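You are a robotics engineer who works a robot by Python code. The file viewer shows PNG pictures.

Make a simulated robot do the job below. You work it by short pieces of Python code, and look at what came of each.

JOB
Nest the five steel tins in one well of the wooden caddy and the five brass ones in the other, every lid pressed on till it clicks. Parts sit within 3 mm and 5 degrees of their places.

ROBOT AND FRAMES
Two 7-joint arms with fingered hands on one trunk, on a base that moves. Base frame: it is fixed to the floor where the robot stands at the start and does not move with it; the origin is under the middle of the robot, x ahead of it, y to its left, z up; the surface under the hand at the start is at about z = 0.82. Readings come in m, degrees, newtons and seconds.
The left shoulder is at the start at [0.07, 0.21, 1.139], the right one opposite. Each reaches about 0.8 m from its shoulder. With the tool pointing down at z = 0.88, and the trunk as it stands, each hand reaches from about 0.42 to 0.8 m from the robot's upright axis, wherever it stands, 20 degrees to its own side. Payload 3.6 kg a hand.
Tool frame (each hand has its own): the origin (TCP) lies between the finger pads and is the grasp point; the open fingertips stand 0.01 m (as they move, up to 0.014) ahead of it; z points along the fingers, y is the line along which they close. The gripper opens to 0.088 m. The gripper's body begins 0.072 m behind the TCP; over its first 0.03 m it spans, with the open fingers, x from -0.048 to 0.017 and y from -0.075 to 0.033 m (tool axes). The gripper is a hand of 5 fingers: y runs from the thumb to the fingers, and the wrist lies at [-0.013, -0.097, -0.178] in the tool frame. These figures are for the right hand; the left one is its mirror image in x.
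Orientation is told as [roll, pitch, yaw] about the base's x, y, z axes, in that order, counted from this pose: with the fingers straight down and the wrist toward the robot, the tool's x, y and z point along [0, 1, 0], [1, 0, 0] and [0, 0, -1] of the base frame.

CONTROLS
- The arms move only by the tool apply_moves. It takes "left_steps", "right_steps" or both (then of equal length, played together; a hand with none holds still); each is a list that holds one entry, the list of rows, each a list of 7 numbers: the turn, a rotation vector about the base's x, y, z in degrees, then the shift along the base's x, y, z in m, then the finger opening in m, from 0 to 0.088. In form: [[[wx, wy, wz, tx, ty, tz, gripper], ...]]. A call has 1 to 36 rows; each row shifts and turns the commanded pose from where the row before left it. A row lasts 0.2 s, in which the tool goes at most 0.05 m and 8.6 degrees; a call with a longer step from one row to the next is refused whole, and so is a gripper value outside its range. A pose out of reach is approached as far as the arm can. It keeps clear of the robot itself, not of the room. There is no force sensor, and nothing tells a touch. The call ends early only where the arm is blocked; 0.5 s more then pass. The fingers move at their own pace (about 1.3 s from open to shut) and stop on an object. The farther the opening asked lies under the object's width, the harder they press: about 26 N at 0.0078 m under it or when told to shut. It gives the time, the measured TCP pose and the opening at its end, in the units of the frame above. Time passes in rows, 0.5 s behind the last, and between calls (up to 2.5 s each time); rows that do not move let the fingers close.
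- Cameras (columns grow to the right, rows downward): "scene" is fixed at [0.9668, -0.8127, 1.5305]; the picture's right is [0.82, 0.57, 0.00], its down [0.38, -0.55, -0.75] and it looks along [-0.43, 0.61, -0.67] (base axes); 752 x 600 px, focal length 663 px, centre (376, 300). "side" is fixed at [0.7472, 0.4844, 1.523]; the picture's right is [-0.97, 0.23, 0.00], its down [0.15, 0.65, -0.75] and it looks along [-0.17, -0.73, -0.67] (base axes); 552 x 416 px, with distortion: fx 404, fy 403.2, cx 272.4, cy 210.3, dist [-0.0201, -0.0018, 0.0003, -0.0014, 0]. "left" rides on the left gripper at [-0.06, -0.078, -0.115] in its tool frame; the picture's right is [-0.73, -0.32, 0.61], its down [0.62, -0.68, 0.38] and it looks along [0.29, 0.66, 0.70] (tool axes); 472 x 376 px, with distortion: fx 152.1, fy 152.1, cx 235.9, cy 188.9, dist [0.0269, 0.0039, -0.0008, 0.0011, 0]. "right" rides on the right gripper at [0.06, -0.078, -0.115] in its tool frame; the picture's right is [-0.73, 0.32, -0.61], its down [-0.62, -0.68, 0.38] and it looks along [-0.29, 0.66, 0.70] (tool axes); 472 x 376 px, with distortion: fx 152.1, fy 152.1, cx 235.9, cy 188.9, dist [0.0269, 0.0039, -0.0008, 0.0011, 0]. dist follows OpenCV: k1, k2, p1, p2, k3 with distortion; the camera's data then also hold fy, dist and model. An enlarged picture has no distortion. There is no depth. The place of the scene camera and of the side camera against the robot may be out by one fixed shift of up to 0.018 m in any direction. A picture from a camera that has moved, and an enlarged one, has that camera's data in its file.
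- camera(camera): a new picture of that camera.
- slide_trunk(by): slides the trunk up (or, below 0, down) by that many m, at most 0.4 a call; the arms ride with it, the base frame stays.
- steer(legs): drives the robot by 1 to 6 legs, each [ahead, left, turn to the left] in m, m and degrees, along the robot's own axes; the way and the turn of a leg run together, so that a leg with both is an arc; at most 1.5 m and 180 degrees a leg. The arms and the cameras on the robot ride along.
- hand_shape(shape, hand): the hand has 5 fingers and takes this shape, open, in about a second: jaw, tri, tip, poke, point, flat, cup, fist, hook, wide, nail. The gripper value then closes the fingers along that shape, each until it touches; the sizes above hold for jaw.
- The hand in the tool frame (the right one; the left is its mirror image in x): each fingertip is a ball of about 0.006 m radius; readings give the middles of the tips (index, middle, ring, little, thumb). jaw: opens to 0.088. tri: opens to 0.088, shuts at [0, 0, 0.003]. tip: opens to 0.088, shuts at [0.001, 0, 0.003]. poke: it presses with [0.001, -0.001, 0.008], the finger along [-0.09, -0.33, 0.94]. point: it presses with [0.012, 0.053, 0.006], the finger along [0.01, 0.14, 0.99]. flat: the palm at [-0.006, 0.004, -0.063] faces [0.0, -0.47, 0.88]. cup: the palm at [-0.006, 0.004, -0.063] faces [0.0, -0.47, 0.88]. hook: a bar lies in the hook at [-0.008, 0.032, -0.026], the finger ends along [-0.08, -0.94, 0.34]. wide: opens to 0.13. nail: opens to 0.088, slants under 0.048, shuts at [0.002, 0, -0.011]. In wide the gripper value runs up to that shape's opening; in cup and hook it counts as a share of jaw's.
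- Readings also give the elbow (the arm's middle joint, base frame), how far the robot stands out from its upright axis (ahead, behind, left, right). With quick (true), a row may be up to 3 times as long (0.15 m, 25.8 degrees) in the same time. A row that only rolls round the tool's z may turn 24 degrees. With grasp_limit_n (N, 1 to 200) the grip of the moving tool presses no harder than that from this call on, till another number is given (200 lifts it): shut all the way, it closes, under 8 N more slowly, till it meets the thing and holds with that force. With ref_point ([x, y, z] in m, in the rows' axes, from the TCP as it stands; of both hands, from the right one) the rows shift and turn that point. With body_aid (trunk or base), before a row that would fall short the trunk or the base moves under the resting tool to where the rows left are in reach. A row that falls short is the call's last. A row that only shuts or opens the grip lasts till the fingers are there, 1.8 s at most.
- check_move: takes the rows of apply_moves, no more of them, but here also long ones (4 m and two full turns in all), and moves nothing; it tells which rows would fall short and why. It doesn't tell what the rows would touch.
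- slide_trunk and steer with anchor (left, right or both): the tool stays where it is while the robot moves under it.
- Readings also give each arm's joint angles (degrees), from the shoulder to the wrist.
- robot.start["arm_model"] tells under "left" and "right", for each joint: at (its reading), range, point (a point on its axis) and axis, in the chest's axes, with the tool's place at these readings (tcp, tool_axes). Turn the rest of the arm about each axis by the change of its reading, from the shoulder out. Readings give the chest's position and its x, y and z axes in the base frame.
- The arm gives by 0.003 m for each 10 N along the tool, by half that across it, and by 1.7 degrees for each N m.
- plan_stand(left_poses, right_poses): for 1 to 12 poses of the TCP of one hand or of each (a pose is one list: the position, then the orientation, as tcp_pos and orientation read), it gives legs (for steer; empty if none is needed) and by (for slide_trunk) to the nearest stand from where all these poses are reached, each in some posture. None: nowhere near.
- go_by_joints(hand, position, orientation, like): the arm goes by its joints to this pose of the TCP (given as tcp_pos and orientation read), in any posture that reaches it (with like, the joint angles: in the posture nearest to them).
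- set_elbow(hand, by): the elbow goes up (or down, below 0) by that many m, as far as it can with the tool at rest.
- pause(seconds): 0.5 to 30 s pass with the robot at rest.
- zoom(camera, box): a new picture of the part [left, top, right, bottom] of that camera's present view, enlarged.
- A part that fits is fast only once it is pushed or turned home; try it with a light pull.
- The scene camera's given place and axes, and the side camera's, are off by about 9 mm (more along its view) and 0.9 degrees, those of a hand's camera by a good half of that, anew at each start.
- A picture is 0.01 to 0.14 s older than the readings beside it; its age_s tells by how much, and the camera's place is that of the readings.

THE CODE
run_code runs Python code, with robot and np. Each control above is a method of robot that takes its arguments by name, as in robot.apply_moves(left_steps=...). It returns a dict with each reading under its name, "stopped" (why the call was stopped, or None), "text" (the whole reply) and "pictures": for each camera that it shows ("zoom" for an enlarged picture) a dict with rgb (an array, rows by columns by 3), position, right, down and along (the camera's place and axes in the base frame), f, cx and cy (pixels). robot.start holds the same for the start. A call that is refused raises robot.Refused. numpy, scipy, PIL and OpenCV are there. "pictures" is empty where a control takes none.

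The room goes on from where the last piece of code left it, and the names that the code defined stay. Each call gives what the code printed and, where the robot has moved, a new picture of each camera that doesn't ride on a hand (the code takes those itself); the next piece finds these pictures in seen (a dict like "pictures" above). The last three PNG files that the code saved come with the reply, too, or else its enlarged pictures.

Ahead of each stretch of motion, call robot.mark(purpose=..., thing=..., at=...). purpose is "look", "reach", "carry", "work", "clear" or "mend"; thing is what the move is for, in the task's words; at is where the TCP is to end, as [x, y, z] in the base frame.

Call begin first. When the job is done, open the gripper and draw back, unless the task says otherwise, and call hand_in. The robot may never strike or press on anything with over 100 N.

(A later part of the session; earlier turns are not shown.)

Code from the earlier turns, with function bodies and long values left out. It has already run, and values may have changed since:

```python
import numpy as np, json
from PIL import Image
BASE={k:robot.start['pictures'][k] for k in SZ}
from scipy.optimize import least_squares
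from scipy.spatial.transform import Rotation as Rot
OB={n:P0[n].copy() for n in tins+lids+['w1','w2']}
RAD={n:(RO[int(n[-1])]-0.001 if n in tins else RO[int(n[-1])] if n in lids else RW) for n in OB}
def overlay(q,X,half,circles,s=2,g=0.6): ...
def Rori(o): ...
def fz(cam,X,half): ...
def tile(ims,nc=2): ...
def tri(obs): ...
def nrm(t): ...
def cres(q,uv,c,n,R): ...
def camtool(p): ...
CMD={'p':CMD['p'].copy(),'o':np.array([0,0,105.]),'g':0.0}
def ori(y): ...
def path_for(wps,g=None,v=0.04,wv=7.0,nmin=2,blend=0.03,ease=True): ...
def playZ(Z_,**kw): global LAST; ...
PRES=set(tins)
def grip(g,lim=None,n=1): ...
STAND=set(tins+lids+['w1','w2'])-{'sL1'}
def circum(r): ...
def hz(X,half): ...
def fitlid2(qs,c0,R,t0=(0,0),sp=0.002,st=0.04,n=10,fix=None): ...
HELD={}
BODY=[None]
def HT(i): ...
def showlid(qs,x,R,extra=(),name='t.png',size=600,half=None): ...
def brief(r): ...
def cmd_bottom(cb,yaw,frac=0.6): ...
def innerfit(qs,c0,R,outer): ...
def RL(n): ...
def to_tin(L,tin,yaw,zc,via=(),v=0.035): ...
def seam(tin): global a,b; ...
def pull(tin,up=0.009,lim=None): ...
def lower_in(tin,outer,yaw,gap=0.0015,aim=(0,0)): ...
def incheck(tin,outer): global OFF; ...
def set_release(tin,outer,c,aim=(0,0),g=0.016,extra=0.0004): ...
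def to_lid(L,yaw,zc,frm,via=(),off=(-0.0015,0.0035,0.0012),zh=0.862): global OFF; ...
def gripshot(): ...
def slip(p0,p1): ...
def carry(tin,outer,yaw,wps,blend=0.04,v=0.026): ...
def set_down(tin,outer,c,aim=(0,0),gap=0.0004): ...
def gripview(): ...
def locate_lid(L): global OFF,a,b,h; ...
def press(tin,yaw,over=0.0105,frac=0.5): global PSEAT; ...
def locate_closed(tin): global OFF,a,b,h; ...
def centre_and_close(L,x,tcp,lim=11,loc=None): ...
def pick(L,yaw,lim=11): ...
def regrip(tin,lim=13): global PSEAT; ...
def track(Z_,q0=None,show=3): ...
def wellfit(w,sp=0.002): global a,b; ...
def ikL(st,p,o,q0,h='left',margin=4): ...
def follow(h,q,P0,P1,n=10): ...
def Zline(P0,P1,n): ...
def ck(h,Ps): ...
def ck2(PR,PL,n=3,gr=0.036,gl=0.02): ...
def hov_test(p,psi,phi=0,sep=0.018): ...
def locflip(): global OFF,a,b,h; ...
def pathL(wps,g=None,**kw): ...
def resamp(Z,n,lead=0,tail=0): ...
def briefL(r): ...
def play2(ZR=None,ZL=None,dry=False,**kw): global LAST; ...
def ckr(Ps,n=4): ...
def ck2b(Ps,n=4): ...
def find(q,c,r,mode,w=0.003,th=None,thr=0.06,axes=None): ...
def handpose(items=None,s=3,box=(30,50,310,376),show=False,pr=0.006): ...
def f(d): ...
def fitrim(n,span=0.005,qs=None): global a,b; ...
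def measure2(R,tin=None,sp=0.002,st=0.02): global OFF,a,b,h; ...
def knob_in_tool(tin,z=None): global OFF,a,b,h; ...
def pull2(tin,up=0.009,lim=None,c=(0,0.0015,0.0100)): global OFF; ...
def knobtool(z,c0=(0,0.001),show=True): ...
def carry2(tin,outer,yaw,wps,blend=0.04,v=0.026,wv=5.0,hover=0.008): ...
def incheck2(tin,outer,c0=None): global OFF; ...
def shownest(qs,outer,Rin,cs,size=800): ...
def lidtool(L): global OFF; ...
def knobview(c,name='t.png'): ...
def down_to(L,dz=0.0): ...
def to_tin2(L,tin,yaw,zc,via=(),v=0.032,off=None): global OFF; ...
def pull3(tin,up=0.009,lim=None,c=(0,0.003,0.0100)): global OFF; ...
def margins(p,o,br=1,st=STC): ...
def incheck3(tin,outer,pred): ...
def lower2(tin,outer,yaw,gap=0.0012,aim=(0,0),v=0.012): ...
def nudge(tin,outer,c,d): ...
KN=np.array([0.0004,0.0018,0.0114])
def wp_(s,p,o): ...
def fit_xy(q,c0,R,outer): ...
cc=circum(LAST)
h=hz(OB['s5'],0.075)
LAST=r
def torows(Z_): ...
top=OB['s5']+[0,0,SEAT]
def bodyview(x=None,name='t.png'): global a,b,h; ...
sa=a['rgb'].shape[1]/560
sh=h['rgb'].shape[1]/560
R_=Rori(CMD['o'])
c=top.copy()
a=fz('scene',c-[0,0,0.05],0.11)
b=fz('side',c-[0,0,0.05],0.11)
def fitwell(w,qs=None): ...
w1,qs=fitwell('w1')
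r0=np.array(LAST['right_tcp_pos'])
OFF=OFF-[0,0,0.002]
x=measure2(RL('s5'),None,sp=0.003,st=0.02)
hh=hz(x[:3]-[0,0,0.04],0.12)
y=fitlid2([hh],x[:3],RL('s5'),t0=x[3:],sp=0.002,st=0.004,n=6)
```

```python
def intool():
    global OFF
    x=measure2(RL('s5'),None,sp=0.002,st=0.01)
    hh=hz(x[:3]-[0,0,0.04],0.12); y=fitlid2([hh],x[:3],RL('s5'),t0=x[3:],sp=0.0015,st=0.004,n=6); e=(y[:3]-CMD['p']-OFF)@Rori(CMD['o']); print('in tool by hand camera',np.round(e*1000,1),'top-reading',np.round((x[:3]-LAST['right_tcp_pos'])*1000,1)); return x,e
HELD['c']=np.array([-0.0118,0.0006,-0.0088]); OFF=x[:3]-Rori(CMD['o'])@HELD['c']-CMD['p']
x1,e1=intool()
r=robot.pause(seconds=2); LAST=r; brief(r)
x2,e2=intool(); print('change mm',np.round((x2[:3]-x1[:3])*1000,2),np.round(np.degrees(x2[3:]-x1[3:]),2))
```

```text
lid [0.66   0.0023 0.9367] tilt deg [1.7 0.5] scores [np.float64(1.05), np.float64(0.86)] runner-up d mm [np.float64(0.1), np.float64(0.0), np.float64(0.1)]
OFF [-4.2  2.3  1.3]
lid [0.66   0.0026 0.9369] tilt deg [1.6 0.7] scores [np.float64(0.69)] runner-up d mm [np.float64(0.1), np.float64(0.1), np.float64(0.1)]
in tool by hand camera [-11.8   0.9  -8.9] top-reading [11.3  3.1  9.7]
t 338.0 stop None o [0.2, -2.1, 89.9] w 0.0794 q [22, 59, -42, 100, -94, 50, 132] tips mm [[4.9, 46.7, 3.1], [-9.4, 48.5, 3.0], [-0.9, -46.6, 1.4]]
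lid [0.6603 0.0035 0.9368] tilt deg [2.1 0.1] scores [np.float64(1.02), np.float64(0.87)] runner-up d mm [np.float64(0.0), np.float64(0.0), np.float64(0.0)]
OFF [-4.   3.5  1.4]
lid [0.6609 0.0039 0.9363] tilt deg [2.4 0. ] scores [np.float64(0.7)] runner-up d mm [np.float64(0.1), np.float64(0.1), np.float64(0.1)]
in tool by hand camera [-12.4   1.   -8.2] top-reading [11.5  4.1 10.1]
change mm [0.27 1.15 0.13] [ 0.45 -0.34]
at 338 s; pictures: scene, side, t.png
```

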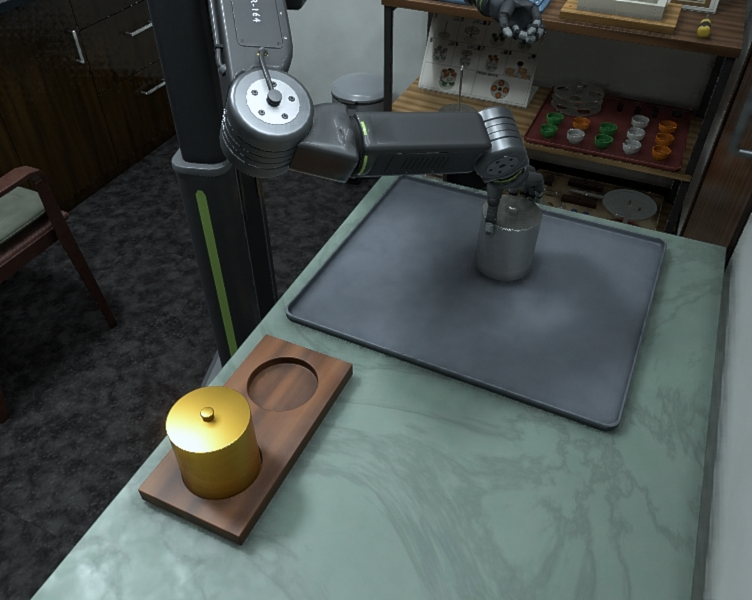

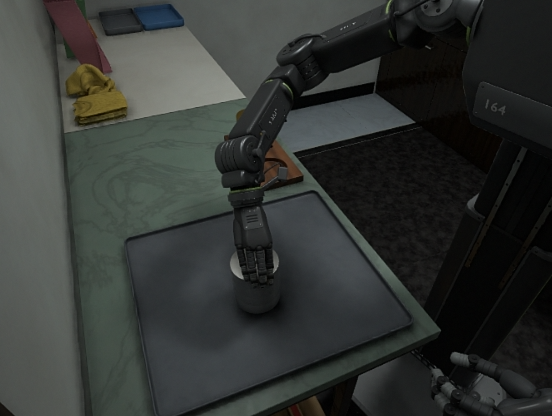

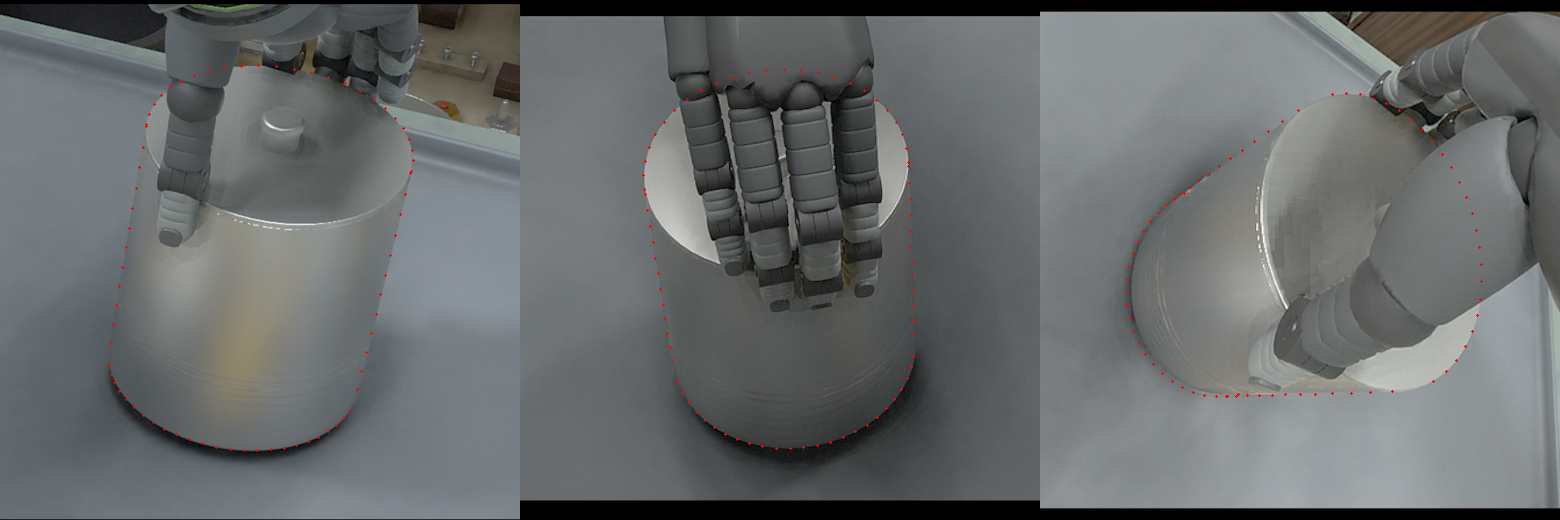

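```python
robot.mark(purpose='mend',thing='take the closed steel stack more squarely',at=[0.656,0.002,0.921])
HELD['c']=np.array([-0.0124,0.001,-0.0083]); OFF=x2[:3]-Rori(CMD['o'])@HELD['c']-CMD['p']
foot=x2[:3]-HT(5)*nrm(x2[3:]); print('foot',foot)
p,o=cmd_bottom(np.r_[foot[:2],0.9312-HT(5)-0.0012],90,frac=1.0); print(p-CMD['p'],o)
Z1=path_for([(p,o)],v=0.002,wv=0.7); Zr=np.array([Z1[-1]]*2); Zr[1,6]=0.108
playZ(np.vstack([Z1,Zr]))
c=np.r_[foot[:2],0.9312]; a=fz('scene',c-[0,0,0.05],0.11); b=fz('side',c-[0,0,0.05],0.11)
x=fitlid2([a,b],c,RL('s5'),sp=0.003,st=0.002,n=6); print(np.round((x[:3]-c)*1000,1)); top=np.r_[x[:2],0.9312]; OB['s5'][:2]=x[:2]; bodyview(x)
```

```text
foot [0.6565 0.0032 0.8348]
[-0.0034 -0.0002 -0.0073] [-2.1043 -2.1449 90.    ]
t 341.0 stop None o [-2.0, -2.3, 90.1] w 0.1082 q [20, 59, -43, 101, -96, 47, 133] tips mm [[5.7, 59.6, -3.8], [-9.3, 60.2, -2.9], [-0.1, -61.5, -4.7]]
  cmd [ 0.649  -0.0005  0.9193] [-2.1043 -2.1449 90.    ] meas-cmd mm [-3.5 -1.4  0.9] 9 rows
lid [0.6583 0.0013 0.9305] tilt deg [0.1 0.1] scores [np.float64(0.79), np.float64(0.56)] runner-up d mm [np.float64(0.0), np.float64(2.2), np.float64(2.2)]
[ 1.8 -1.9 -0.7]
at 341 s; pictures: scene, side, t.png
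```

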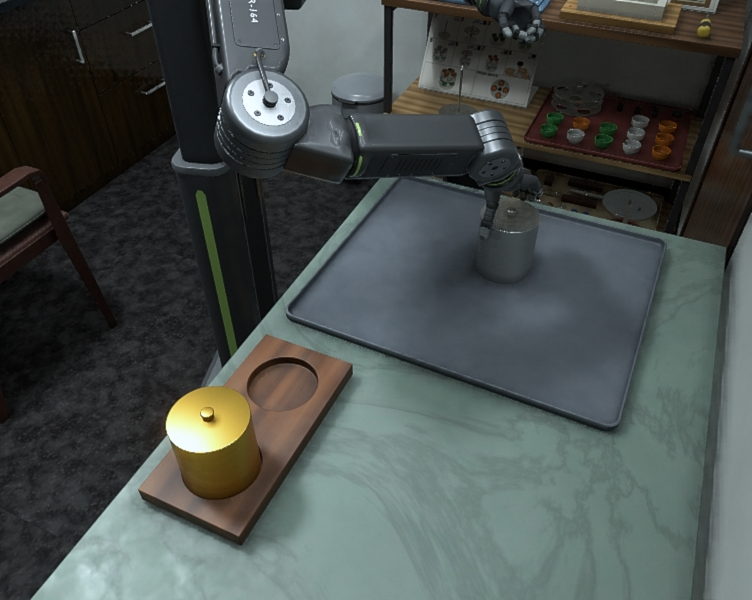

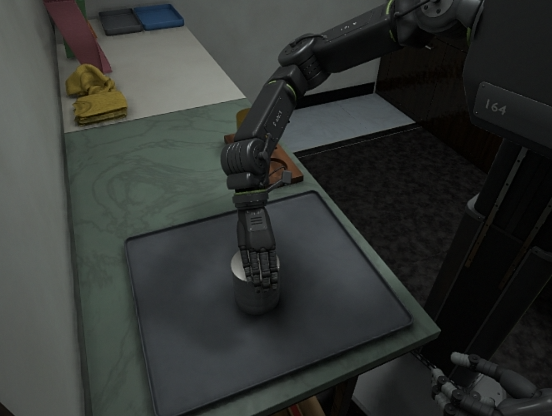

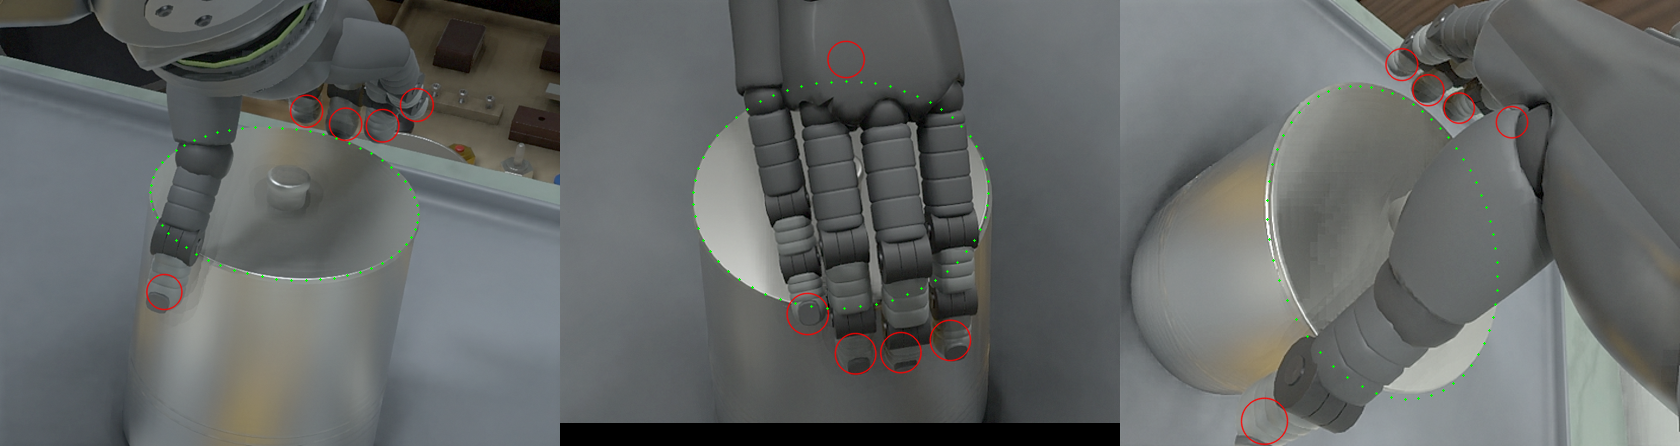

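```python
OFF=np.array([-0.0037,0.0018,0.0021]); o=np.array([0,-2.,90]); BG=np.array([-0.0025,0.0,-0.0115])
p=top-Rori(o)@BG-OFF; print(np.round((p-CMD['p'])*1000,1))
Z_=path_for([(p,o)],v=0.004,wv=1.0); Z_[-1,6]=0.104; playZ(Z_)
hh=hz(top-[0,0,0.04],0.12); y=fitlid2([hh],top,RL('s5'),sp=0.003,st=0.003,n=8); OFF=OFF+top-y[:3]; e=(top-CMD['p']-OFF)@Rori(CMD['o']); print('OFF',OFF*1000,'in tool',np.round(e*1000,1))
bodyview(top)
```

```text
[10.5  0.4 -1.7]
t 342.6 stop None o [0.1, -2.2, 90.0] w 0.1027 q [22, 57, -43, 96, -93, 50, 130] tips mm [[4.6, 55.3, -2.6], [-9.3, 58.0, -0.5], [-0.5, -55.7, -1.2]]
  cmd [ 0.6595 -0.0001  0.9176] [ 0. -2. 90.] meas-cmd mm [-1.7 -0.  -0. ] 5 rows
lid [0.6578 0.0006 0.9314] tilt deg [ 0.  -0.7] scores [np.float64(0.71)] runner-up d mm [np.float64(0.0), np.float64(0.0), np.float64(0.0)]
OFF [-3.2062  2.4682  1.9289] in tool [ -2.   -0.7 -11.7]
at 343 s; pictures: scene, side, t.png
```

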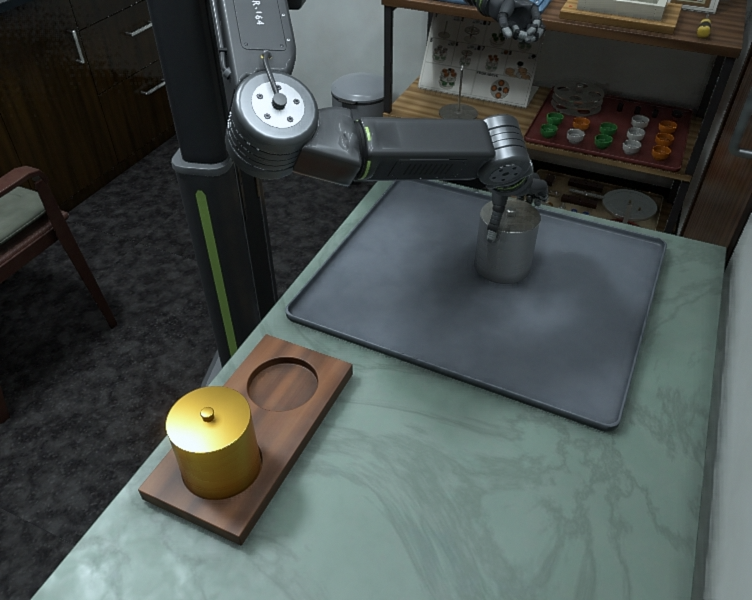

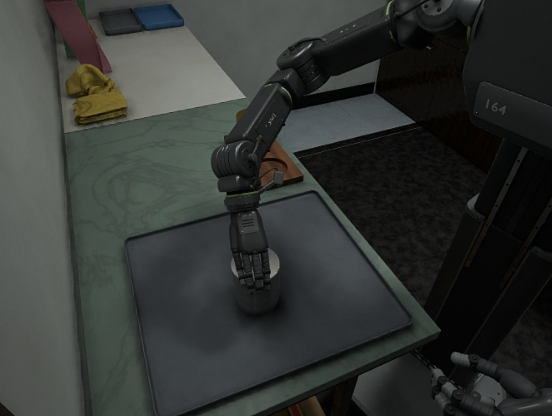

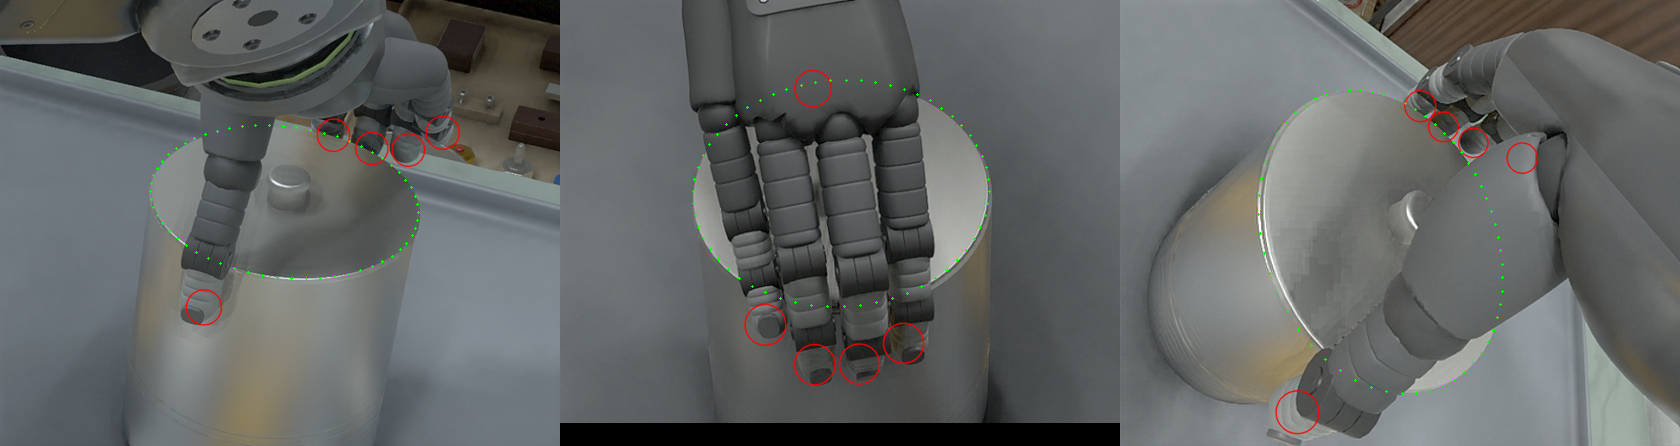

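```python
grip(0.07,lim=22); print(LAST['right_fingertips'])
robot.mark(purpose='carry',thing='closed steel stack into the near well of the caddy',at=[float(OB['w1'][0]-0.003),float(OB['w1'][1]),0.925])
r0=np.array(LAST['right_tcp_pos']); playZ(path_for([(CMD['p']+[0,0,0.012],CMD['o'])],v=0.004)); print(LAST['right_fingertips'],'hand rose',np.round((LAST['right_tcp_pos']-r0)*1000,1))
HELD['c']=np.array([-0.003,0.0005,-0.0095]); HELD['n']=Rori(CMD['o']).T@np.array([0,0,1.]); OFF=OFF-[0.0005,0,0.001]
x=measure2(RL('s5'),None,sp=0.003,st=0.02); print('lifted',np.round((x[:3]-top)*1000,1))
def intool(x):
    global OFF
    for _ in range(2):
        hh=hz(x[:3]-[0,0,0.04],0.12); y=fitlid2([hh],x[:3],RL('s5'),t0=x[3:],sp=0.002,st=0.004,n=5); e=(y[:3]-CMD['p']-OFF)@Rori(CMD['o'])
        HELD['c']=e; OFF=x[:3]-Rori(CMD['o'])@e-CMD['p']
    print('in tool',np.round(e*1000,1),'top-reading',np.round((x[:3]-LAST['right_tcp_pos'])*1000,1),'OFF',np.round(OFF*1000,1)); return e
e=intool(x)
```

```text
t 344.0 stop None o [0.0, -2.1, 90.1] w 0.0851 q [22, 57, -43, 97, -93, 50, 130] tips mm [[6.2, 52.2, 0.3], [-10.2, 51.2, 1.7], [1.2, -49.3, 0.5]]
  cmd [ 0.6595 -0.0001  0.9176] [ 0. -2. 90.] meas-cmd mm [-2.  -0.9  0.9] 1 rows
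[[0.0062, 0.0522, 0.0003], [-0.0102, 0.0512, 0.0017], [-0.0237, 0.0467, 0.0015], [-0.0359, 0.046, -0.0147], [0.0012, -0.0493, 0.0005]]
t 345.8 stop None o [0.1, -2.1, 90.0] w 0.0831 q [23, 58, -42, 98, -93, 51, 132] tips mm [[5.6, 49.8, 2.2], [-9.2, 50.1, 2.6], [-1.1, -48.4, 1.0]]
  cmd [ 0.6595 -0.0001  0.9296] [ 0. -2. 90.] meas-cmd mm [-2.7  0.3  1.5] 6 rows
[[0.0056, 0.0498, 0.0022], [-0.0092, 0.0501, 0.0026], [-0.0233, 0.0459, 0.0002], [-0.0359, 0.046, -0.0147], [-0.0011, -0.0484, 0.001]] hand rose [-0.7  1.2 12.6]
lid [0.6593 0.0029 0.9353] tilt deg [-1.5 -5.4] scores [np.float64(0.9), np.float64(0.83)] runner-up d mm [np.float64(0.1), np.float64(0.1), np.float64(0.1)]
OFF [-3.2  2.8 -3.8]
lifted [1.  1.6 4.1]
lid [0.6601 0.0028 0.9316] tilt deg [-1.2 -5.1] scores [np.float64(0.68)] runner-up d mm [np.float64(1.7), np.float64(3.4), np.float64(3.4)]
lid [0.6592 0.0021 0.9354] tilt deg [-1.3 -5.5] scores [np.float64(0.7)] runner-up d mm [np.float64(0.1), np.float64(1.1), np.float64(3.1)]
in tool [-3.7 -0.6 -5.9] top-reading [2.5 2.7 4.2] OFF [-4.   3.7 -0.2]
at 346 s; pictures: scene, side, t.png
```

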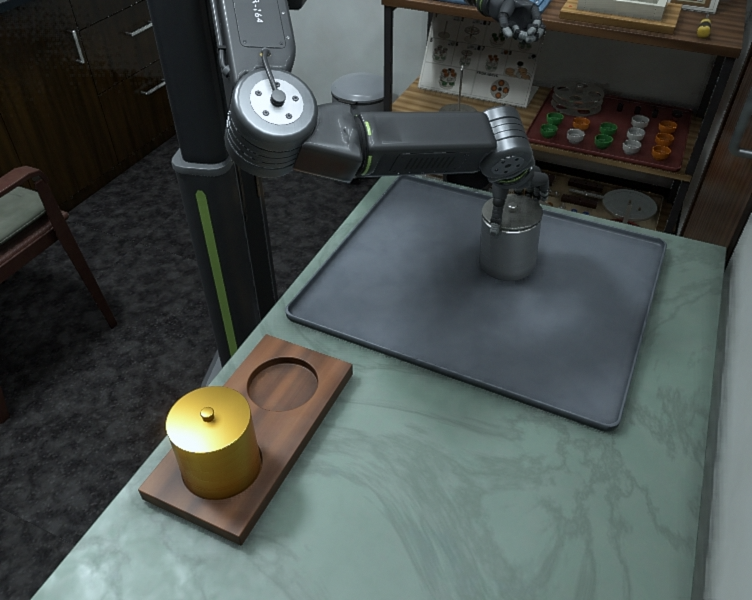

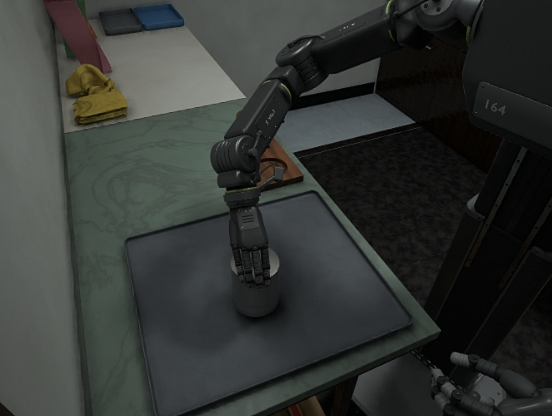

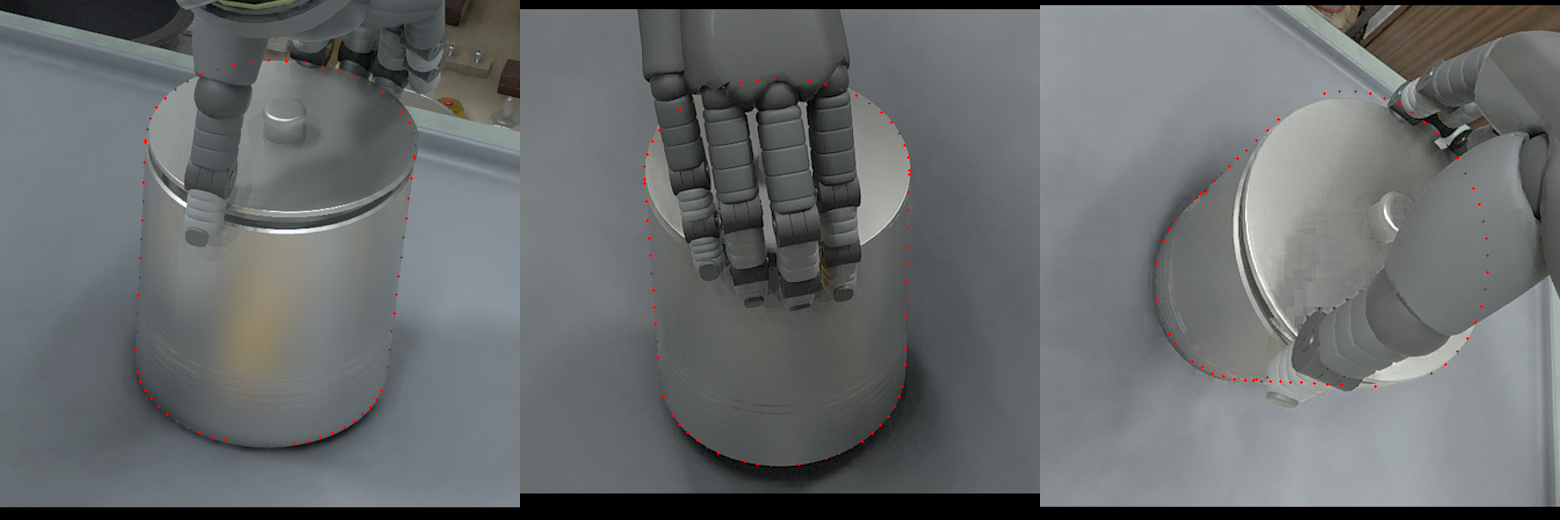

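```python
robot.mark(purpose='mend',thing='stand the largest steel tin flat again',at=[0.659,0.012,0.926])
n=nrm(x[3:]); cb=x[:3]-HT(5)*n; dn=np.r_[n[:2]/np.linalg.norm(n[:2]),0]; piv=cb+0.0445*dn-[0,0,0.0445*np.linalg.norm(n[:2])]; print('pivot',piv)
w=np.cross(n,[0,0,1.]); t0=CMD['p']+OFF; E0=Rot.from_euler('xyz',CMD['o'],degrees=True); Z_=[]
for k in (0,0.08,0.24,0.44,0.64,0.82,0.94,1.0):
    Rk=Rot.from_rotvec(w*k); Z_.append(np.r_[piv+Rk.apply(t0-piv)-OFF-[0,0,0.0008*k],(Rk*E0).as_euler('xyz',degrees=True),CMD['g']])
Z_=np.array(Z_); print(np.round(Z_[-1],4)); playZ(Z_)
c=np.r_[(piv-0.0445*dn)[:2],0.9312]; a=fz('scene',c-[0,0,0.05],0.11); b=fz('side',c-[0,0,0.05],0.11)
x=fitlid2([a,b],c,RL('s5'),sp=0.003,st=0.02,n=6); print(np.round((x[:3]-c)*1000,1)); h=hz(c-[0,0,0.04],0.12); showlid([a,b,h],x,RL('s5'),half=0.062,size=560)
```

```text
pivot [ 0.65   -0.0305  0.8294]
[ 0.662   0.0091  0.925   1.4811  3.3288 90.0172  0.07  ]
t 347.8 stop None o [1.5, 3.3, 90.2] w 0.0832 q [28, 55, -45, 97, -99, 57, 138] tips mm [[5.0, 49.4, 2.1], [-9.2, 50.1, 2.6], [-0.7, -48.0, 1.2]]
  cmd [0.662  0.0091 0.925 ] [ 1.4811  3.3288 90.0172] meas-cmd mm [-3.3 -1.4  1.8] 7 rows
lid [0.6619 0.0114 0.9321] tilt deg [-0.1 -0.5] scores [np.float64(0.77), np.float64(0.66)] runner-up d mm [np.float64(0.0), np.float64(2.1), np.float64(1.9)]
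[ 0.  -1.   0.9]
at 348 s; pictures: scene, side, t.png
```

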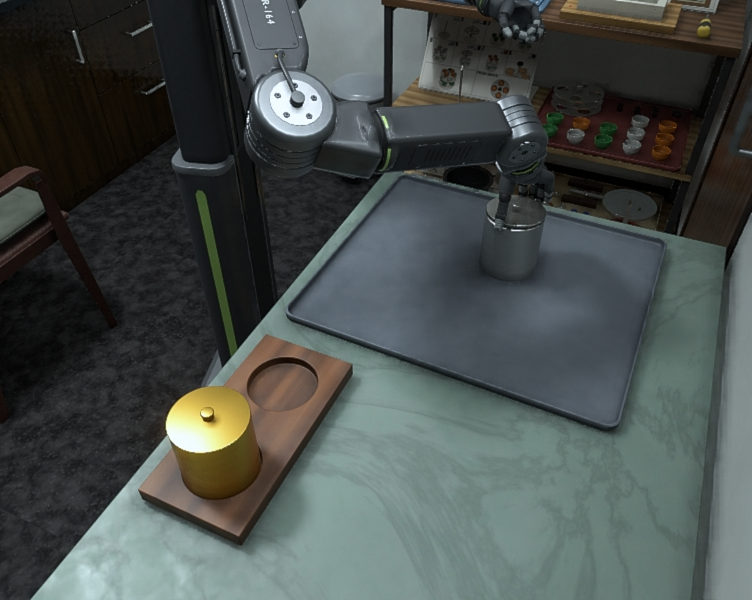

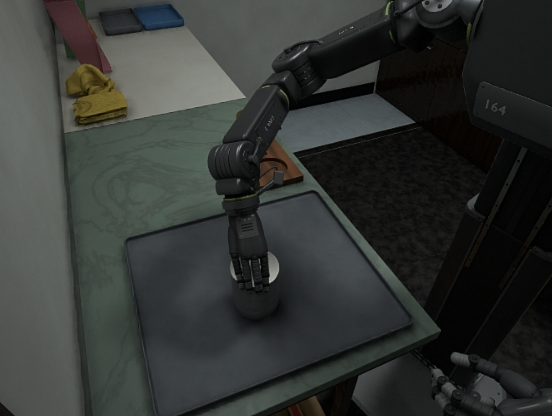

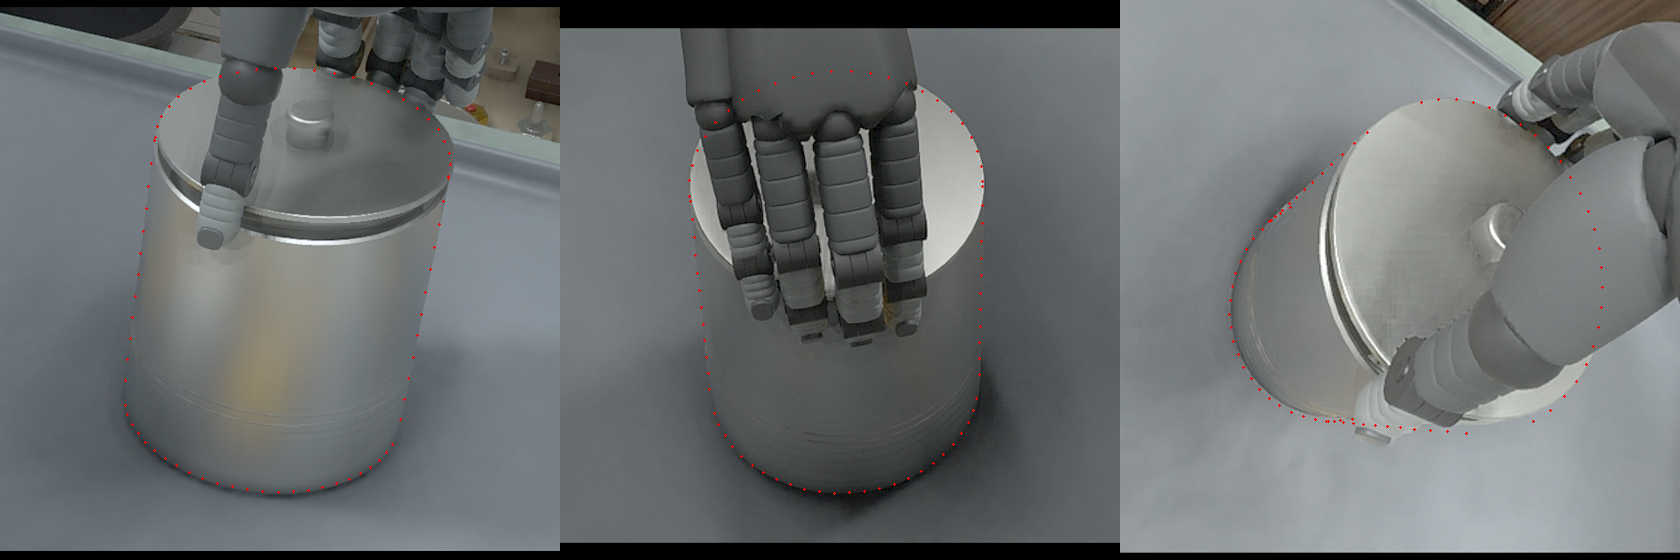

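```python
grip(0.116)
c=np.r_[x[:2],0.9312]; a=fz('scene',c-[0,0,0.05],0.11); b=fz('side',c-[0,0,0.05],0.11)
x=fitlid2([a,b],c,RL('s5'),sp=0.003,st=0.003,n=6); print(np.round((x[:3]-c)*1000,1)); h=hz(c-[0,0,0.04],0.12); showlid([a,b,h],x,RL('s5'),half=0.062,size=560); OB['s5'][:2]=x[:2]
```

```text
t 349.5 stop None o [1.5, 3.2, 90.2] w 0.1168 q [28, 55, -45, 96, -99, 57, 138] tips mm [[4.4, 62.7, -6.6], [-9.8, 64.0, -5.9], [-0.4, -64.9, -7.2]]
  cmd [0.662  0.0091 0.925 ] [ 1.4811  3.3288 90.0172] meas-cmd mm [-2.1 -0.7  1.3] 1 rows
lid [0.6621 0.0119 0.9318] tilt deg [0. 0.] scores [np.float64(0.92), np.float64(0.64)] runner-up d mm [np.float64(0.0), np.float64(0.0), np.float64(3.4)]
[0.2 0.4 0.6]
at 350 s; pictures: scene, side, t.png
```

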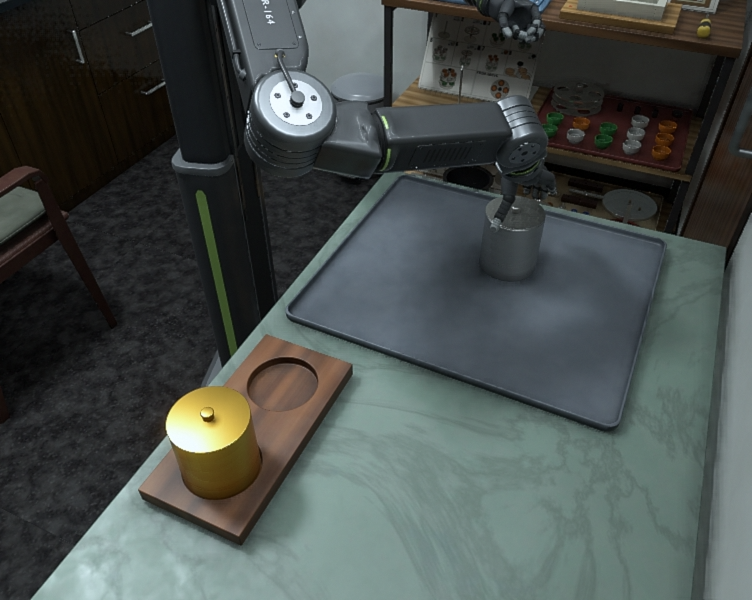

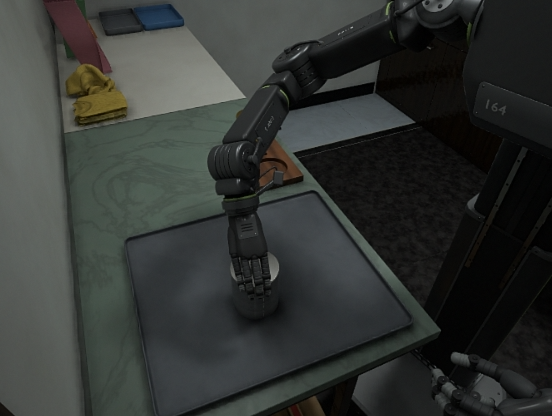

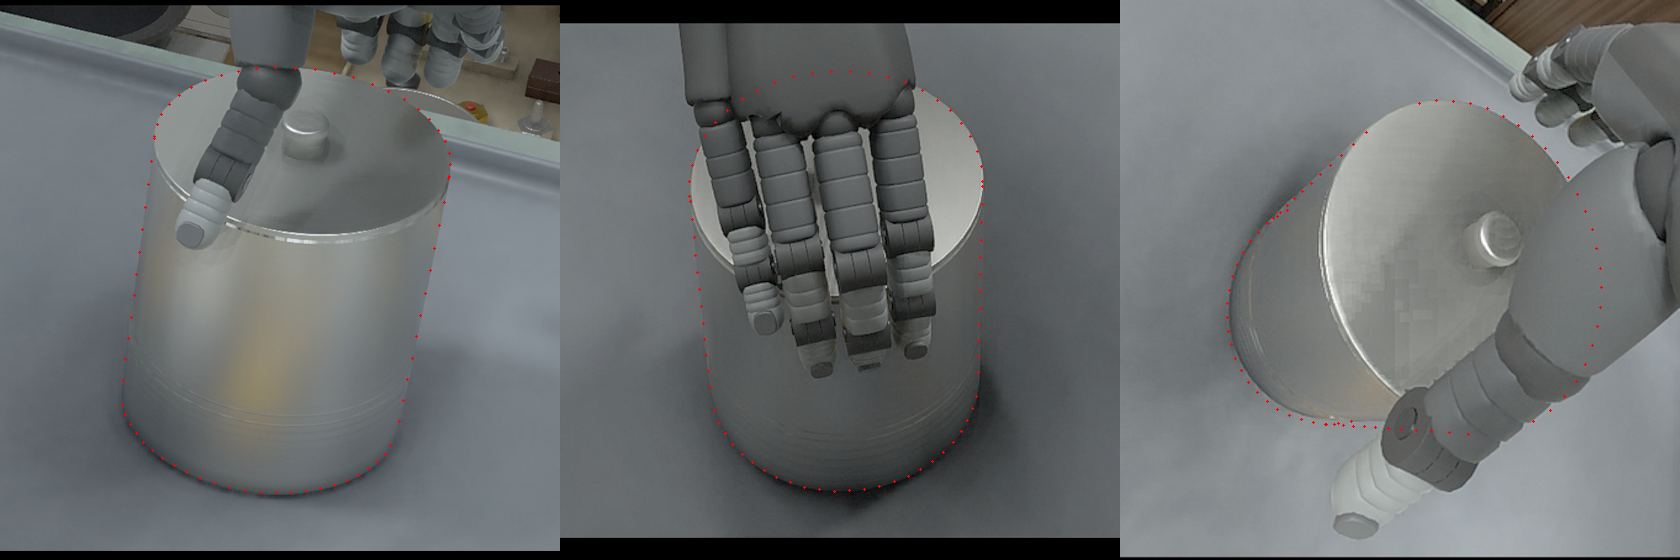

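```python
robot.mark(purpose='mend',thing='take the loose lid off the largest steel tin',at=[0.662,0.011,0.943])
OFF=np.array([-0.0032,0.0022,0.0014]); o=ori(90); LT=np.r_[OB['s5'][:2],0.9325]
p=LT-Rori(o)@KN-OFF+[0,0,0.019]
playZ(path_for([(CMD['p']+[0,0,0.018],CMD['o']),(p,o)],v=0.012,wv=3,blend=0.008))
r=robot.hand_shape(shape='tri',hand='right'); LAST=r; CMD['g']=0.088; brief(r)
BODY[0]=None; a=fz('scene',LT,0.062); b=fz('side',LT,0.062); x=fitlid2([a,b],LT,RL('s5'),sp=0.0015,st=0.01,n=6); print(np.round((x[:3]-LT)*1000,1)); LT=x[:3].copy()
OB['sL5']=LT.copy(); STAND.add('sL5'); STAND.discard('s5')
tcp,Rt,qh=handpose({'sL5'},pr=0.001); OFF=tcp-CMD['p']; h=hz(LT,0.08); showlid([a,b,h],x,RL('s5'),half=0.058,size=520)
```

```text
t 351.1 stop None o [0.2, -2.5, 90.1] w 0.1168 q [26, 59, -41, 101, -92, 54, 135] tips mm [[4.4, 62.7, -6.6], [-9.8, 64.0, -5.9], [-0.4, -64.9, -7.2]]
  cmd [0.6657 0.0073 0.9614] [ 0.  -2.8 90. ] meas-cmd mm [-3.4 -0.8  1.5] 6 rows
t 352.0 stop None o [0.3, -2.5, 90.1] w 0.0843 q [26, 59, -41, 101, -92, 54, 135] tips mm [[7.1, 50.7, 1.9], [-7.6, 49.8, 2.8], [0.4, -50.8, 0.8]]
lid [0.6616 0.0124 0.9322] tilt deg [-0.6  1.2] scores [np.float64(0.67), np.float64(0.6)] runner-up d mm [np.float64(0.4), np.float64(2.0), np.float64(2.0)]
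[-0.5  0.6 -0.3]
fit [ 0.0025 -0.0078  0.0087] [-0.9566 -1.3927  4.3697] n 35 med 0.7132077647719691
true tcp [0.6622 0.0131 0.9599] -cmd mm [-3.5  5.8 -1.5] -reading [-0.   6.7 -3. ] rot vs cmd [-0.3   0.29  0.11]
at 352 s; pictures: scene, side, t.png
```

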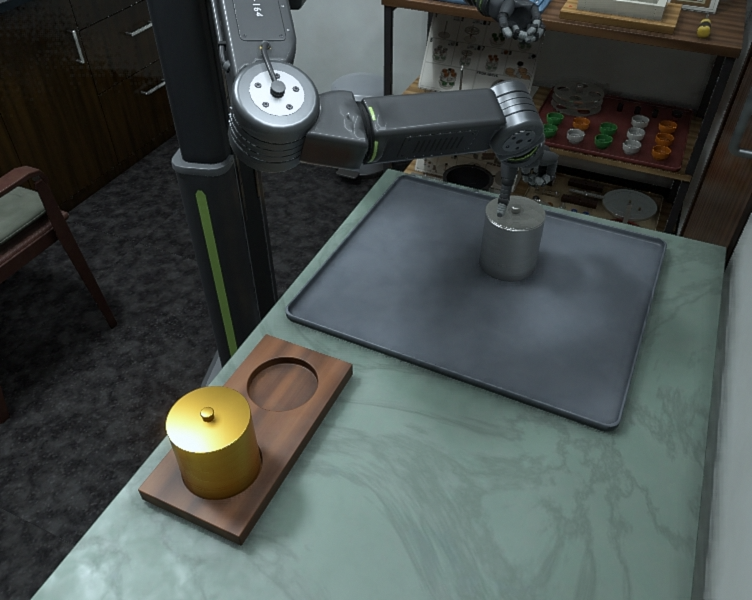

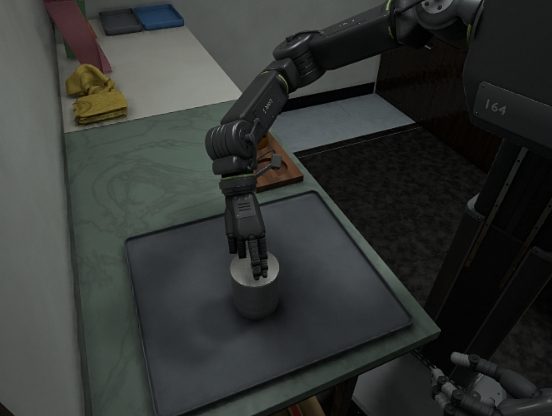

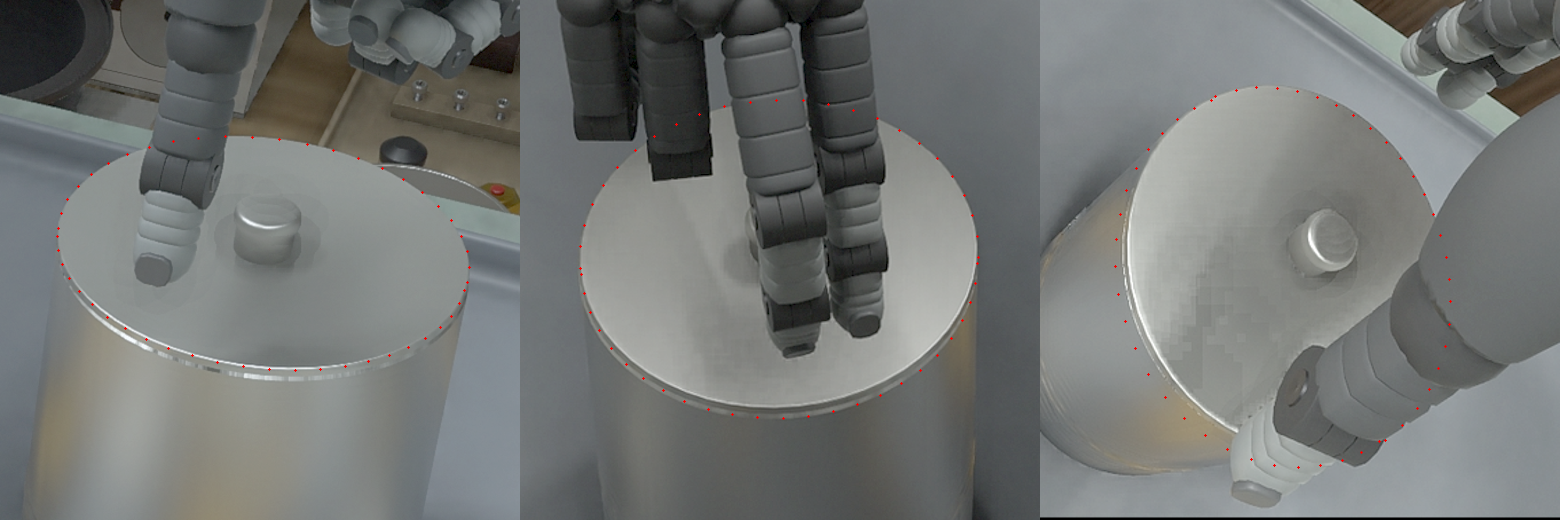

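```python
OFF=np.array([-0.0038,0.0019,0.0009]); LT=np.array([0.6619,0.012,0.9325]); KN=np.array([0.0005,0.0014,0.0106]); o=ori(90)
p=LT-Rori(o)@KN-OFF
Z_=path_for([(np.r_[p[:2],CMD['p'][2]-0.004],o),(p,o)],v=0.004,blend=0.003); n=len(Z_); Z_[:,6]=np.maximum(0.021,0.088-0.0135*np.arange(n)); print(np.round(Z_[:,[2,6]],4).tolist())
playZ(Z_)
def knobray(top,R,z):
    """lid's place in the tool: the hand camera gives the ray, z is the known depth"""
    hh=hz(top-[0,0,(BODY[0] or 0)*0.4],R*1.2+0.025+(BODY[0] or 0)*0.4); y=fitlid2([hh],top,R,sp=0.002,st=0.003,n=8); e=(y[:3]-CMD['p']-OFF)@Rori(CMD['o'])
    C=camtool(BASE['right'])['C']; e2=C+(e-C)*(z-C[2])/(e[2]-C[2]); print('raw',np.round(e*1000,1),'at known depth',np.round(e2*1000,1)); return e2
BODY[0]=HT(5)+0.0013; e=knobray(LT,RL('s5'),LAST['right_tcp_pos'][2]-0.0002-LT[2]); BODY[0]=None; knobview(e)
```

```text
[[0.9614, 0.088], [0.9605, 0.0745], [0.9576, 0.061], [0.9537, 0.0475], [0.9499, 0.034], [0.946, 0.021], [0.9431, 0.021], [0.9421, 0.021]]
t 354.7 stop None o [0.3, -2.5, 90.1] w 0.0211 q [25, 58, -42, 98, -93, 52, 133] tips mm [[6.9, 15.8, 3.1], [-6.7, 15.8, 3.3], [0.6, -17.4, 1.9]]
  cmd [0.6662 0.0082 0.9421] [ 0.  -2.8 90. ] meas-cmd mm [-4.2 -2.   1.5] 7 rows
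lid [0.6632 0.0128 0.9306] tilt deg [-0.2 -0.3] scores [np.float64(0.89)] runner-up d mm [np.float64(0.0), np.float64(0.0), np.float64(0.0)]
raw [-0.8  2.1 12.6] at known depth [-0.1  1.  10.9]
at 355 s; pictures: scene, side, t.png
```

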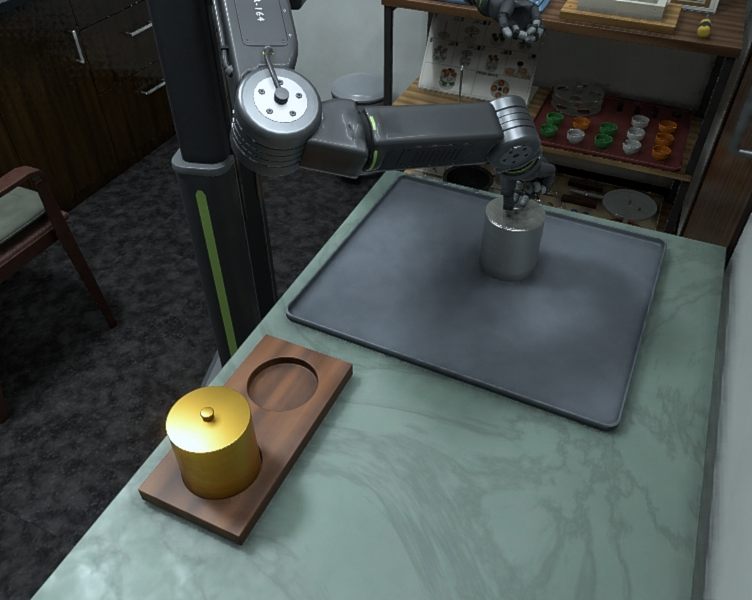

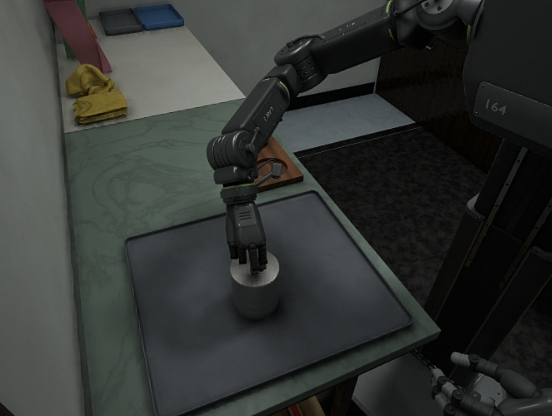

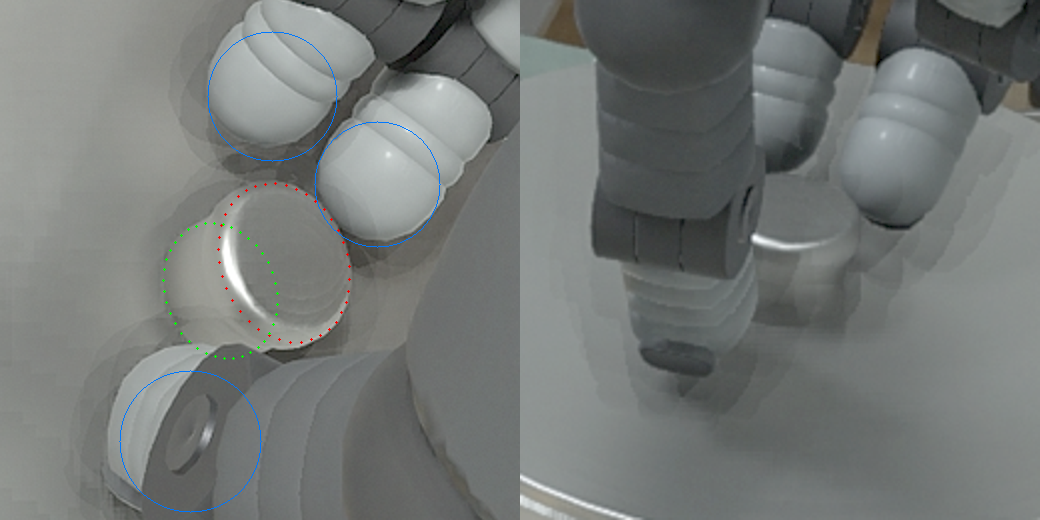

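```python
grip(0.0,lim=10); cc=circum(LAST); print(cc); assert abs(cc[0][0])<2.6 and 9.8<cc[1]<13.2
playZ(path_for([(CMD['p']+[0,0,0.015],CMD['o'])],v=0.005)); print(circum(LAST))
STAND.discard('sL5'); HELD['c']=np.array([-0.0002,0.001,0.0110]); HELD['n']=Rori(CMD['o']).T@np.array([0,0,1.]); BODY[0]=None
OB['s5'][2]=0.9287; x=measure2(RL('s5'),'s5',sp=0.002,st=0.025); knobview(HELD['c'],'t2.png')
```

```text
t 356.3 stop None o [0.2, -2.5, 90.1] w 0.0085 q [25, 57, -42, 98, -93, 52, 133] tips mm [[6.0, 8.0, 3.2], [-8.6, 11.4, 2.5], [0.2, -9.8, 2.0]]
  cmd [0.6662 0.0082 0.9421] [ 0.  -2.8 90. ] meas-cmd mm [-4.6 -2.6  1.4] 1 rows
(array([-3.3,  1.2]), np.float64(11.5))
Traceback (most recent call last):
  File "code195", line 1, in <module>
    grip(0.0,lim=10); cc=circum(LAST); print(cc); assert abs(cc[0][0])<2.6 and 9.8<cc[1]<13.2
                                                         ^^^^^^^^^^^^^^^^^^^^^^^^^^^^^^^^^^^^
AssertionError
at 356 s; pictures: scene, side
```

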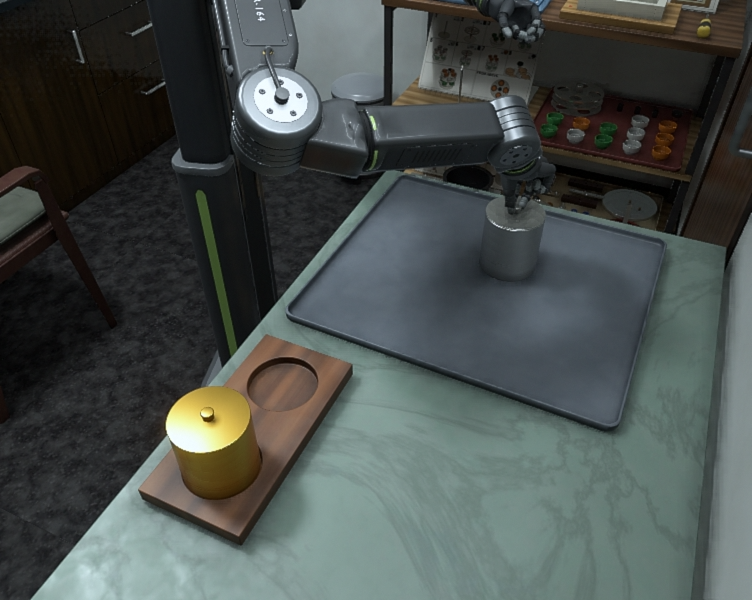

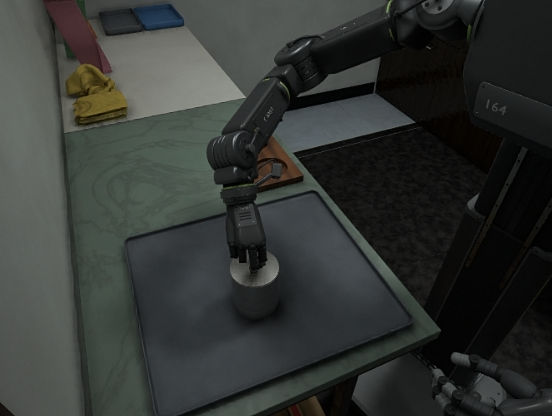

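```python
knobview(np.array([-0.001,0.001,0.011]))
```

```text
at 356 s; pictures: t.png
```

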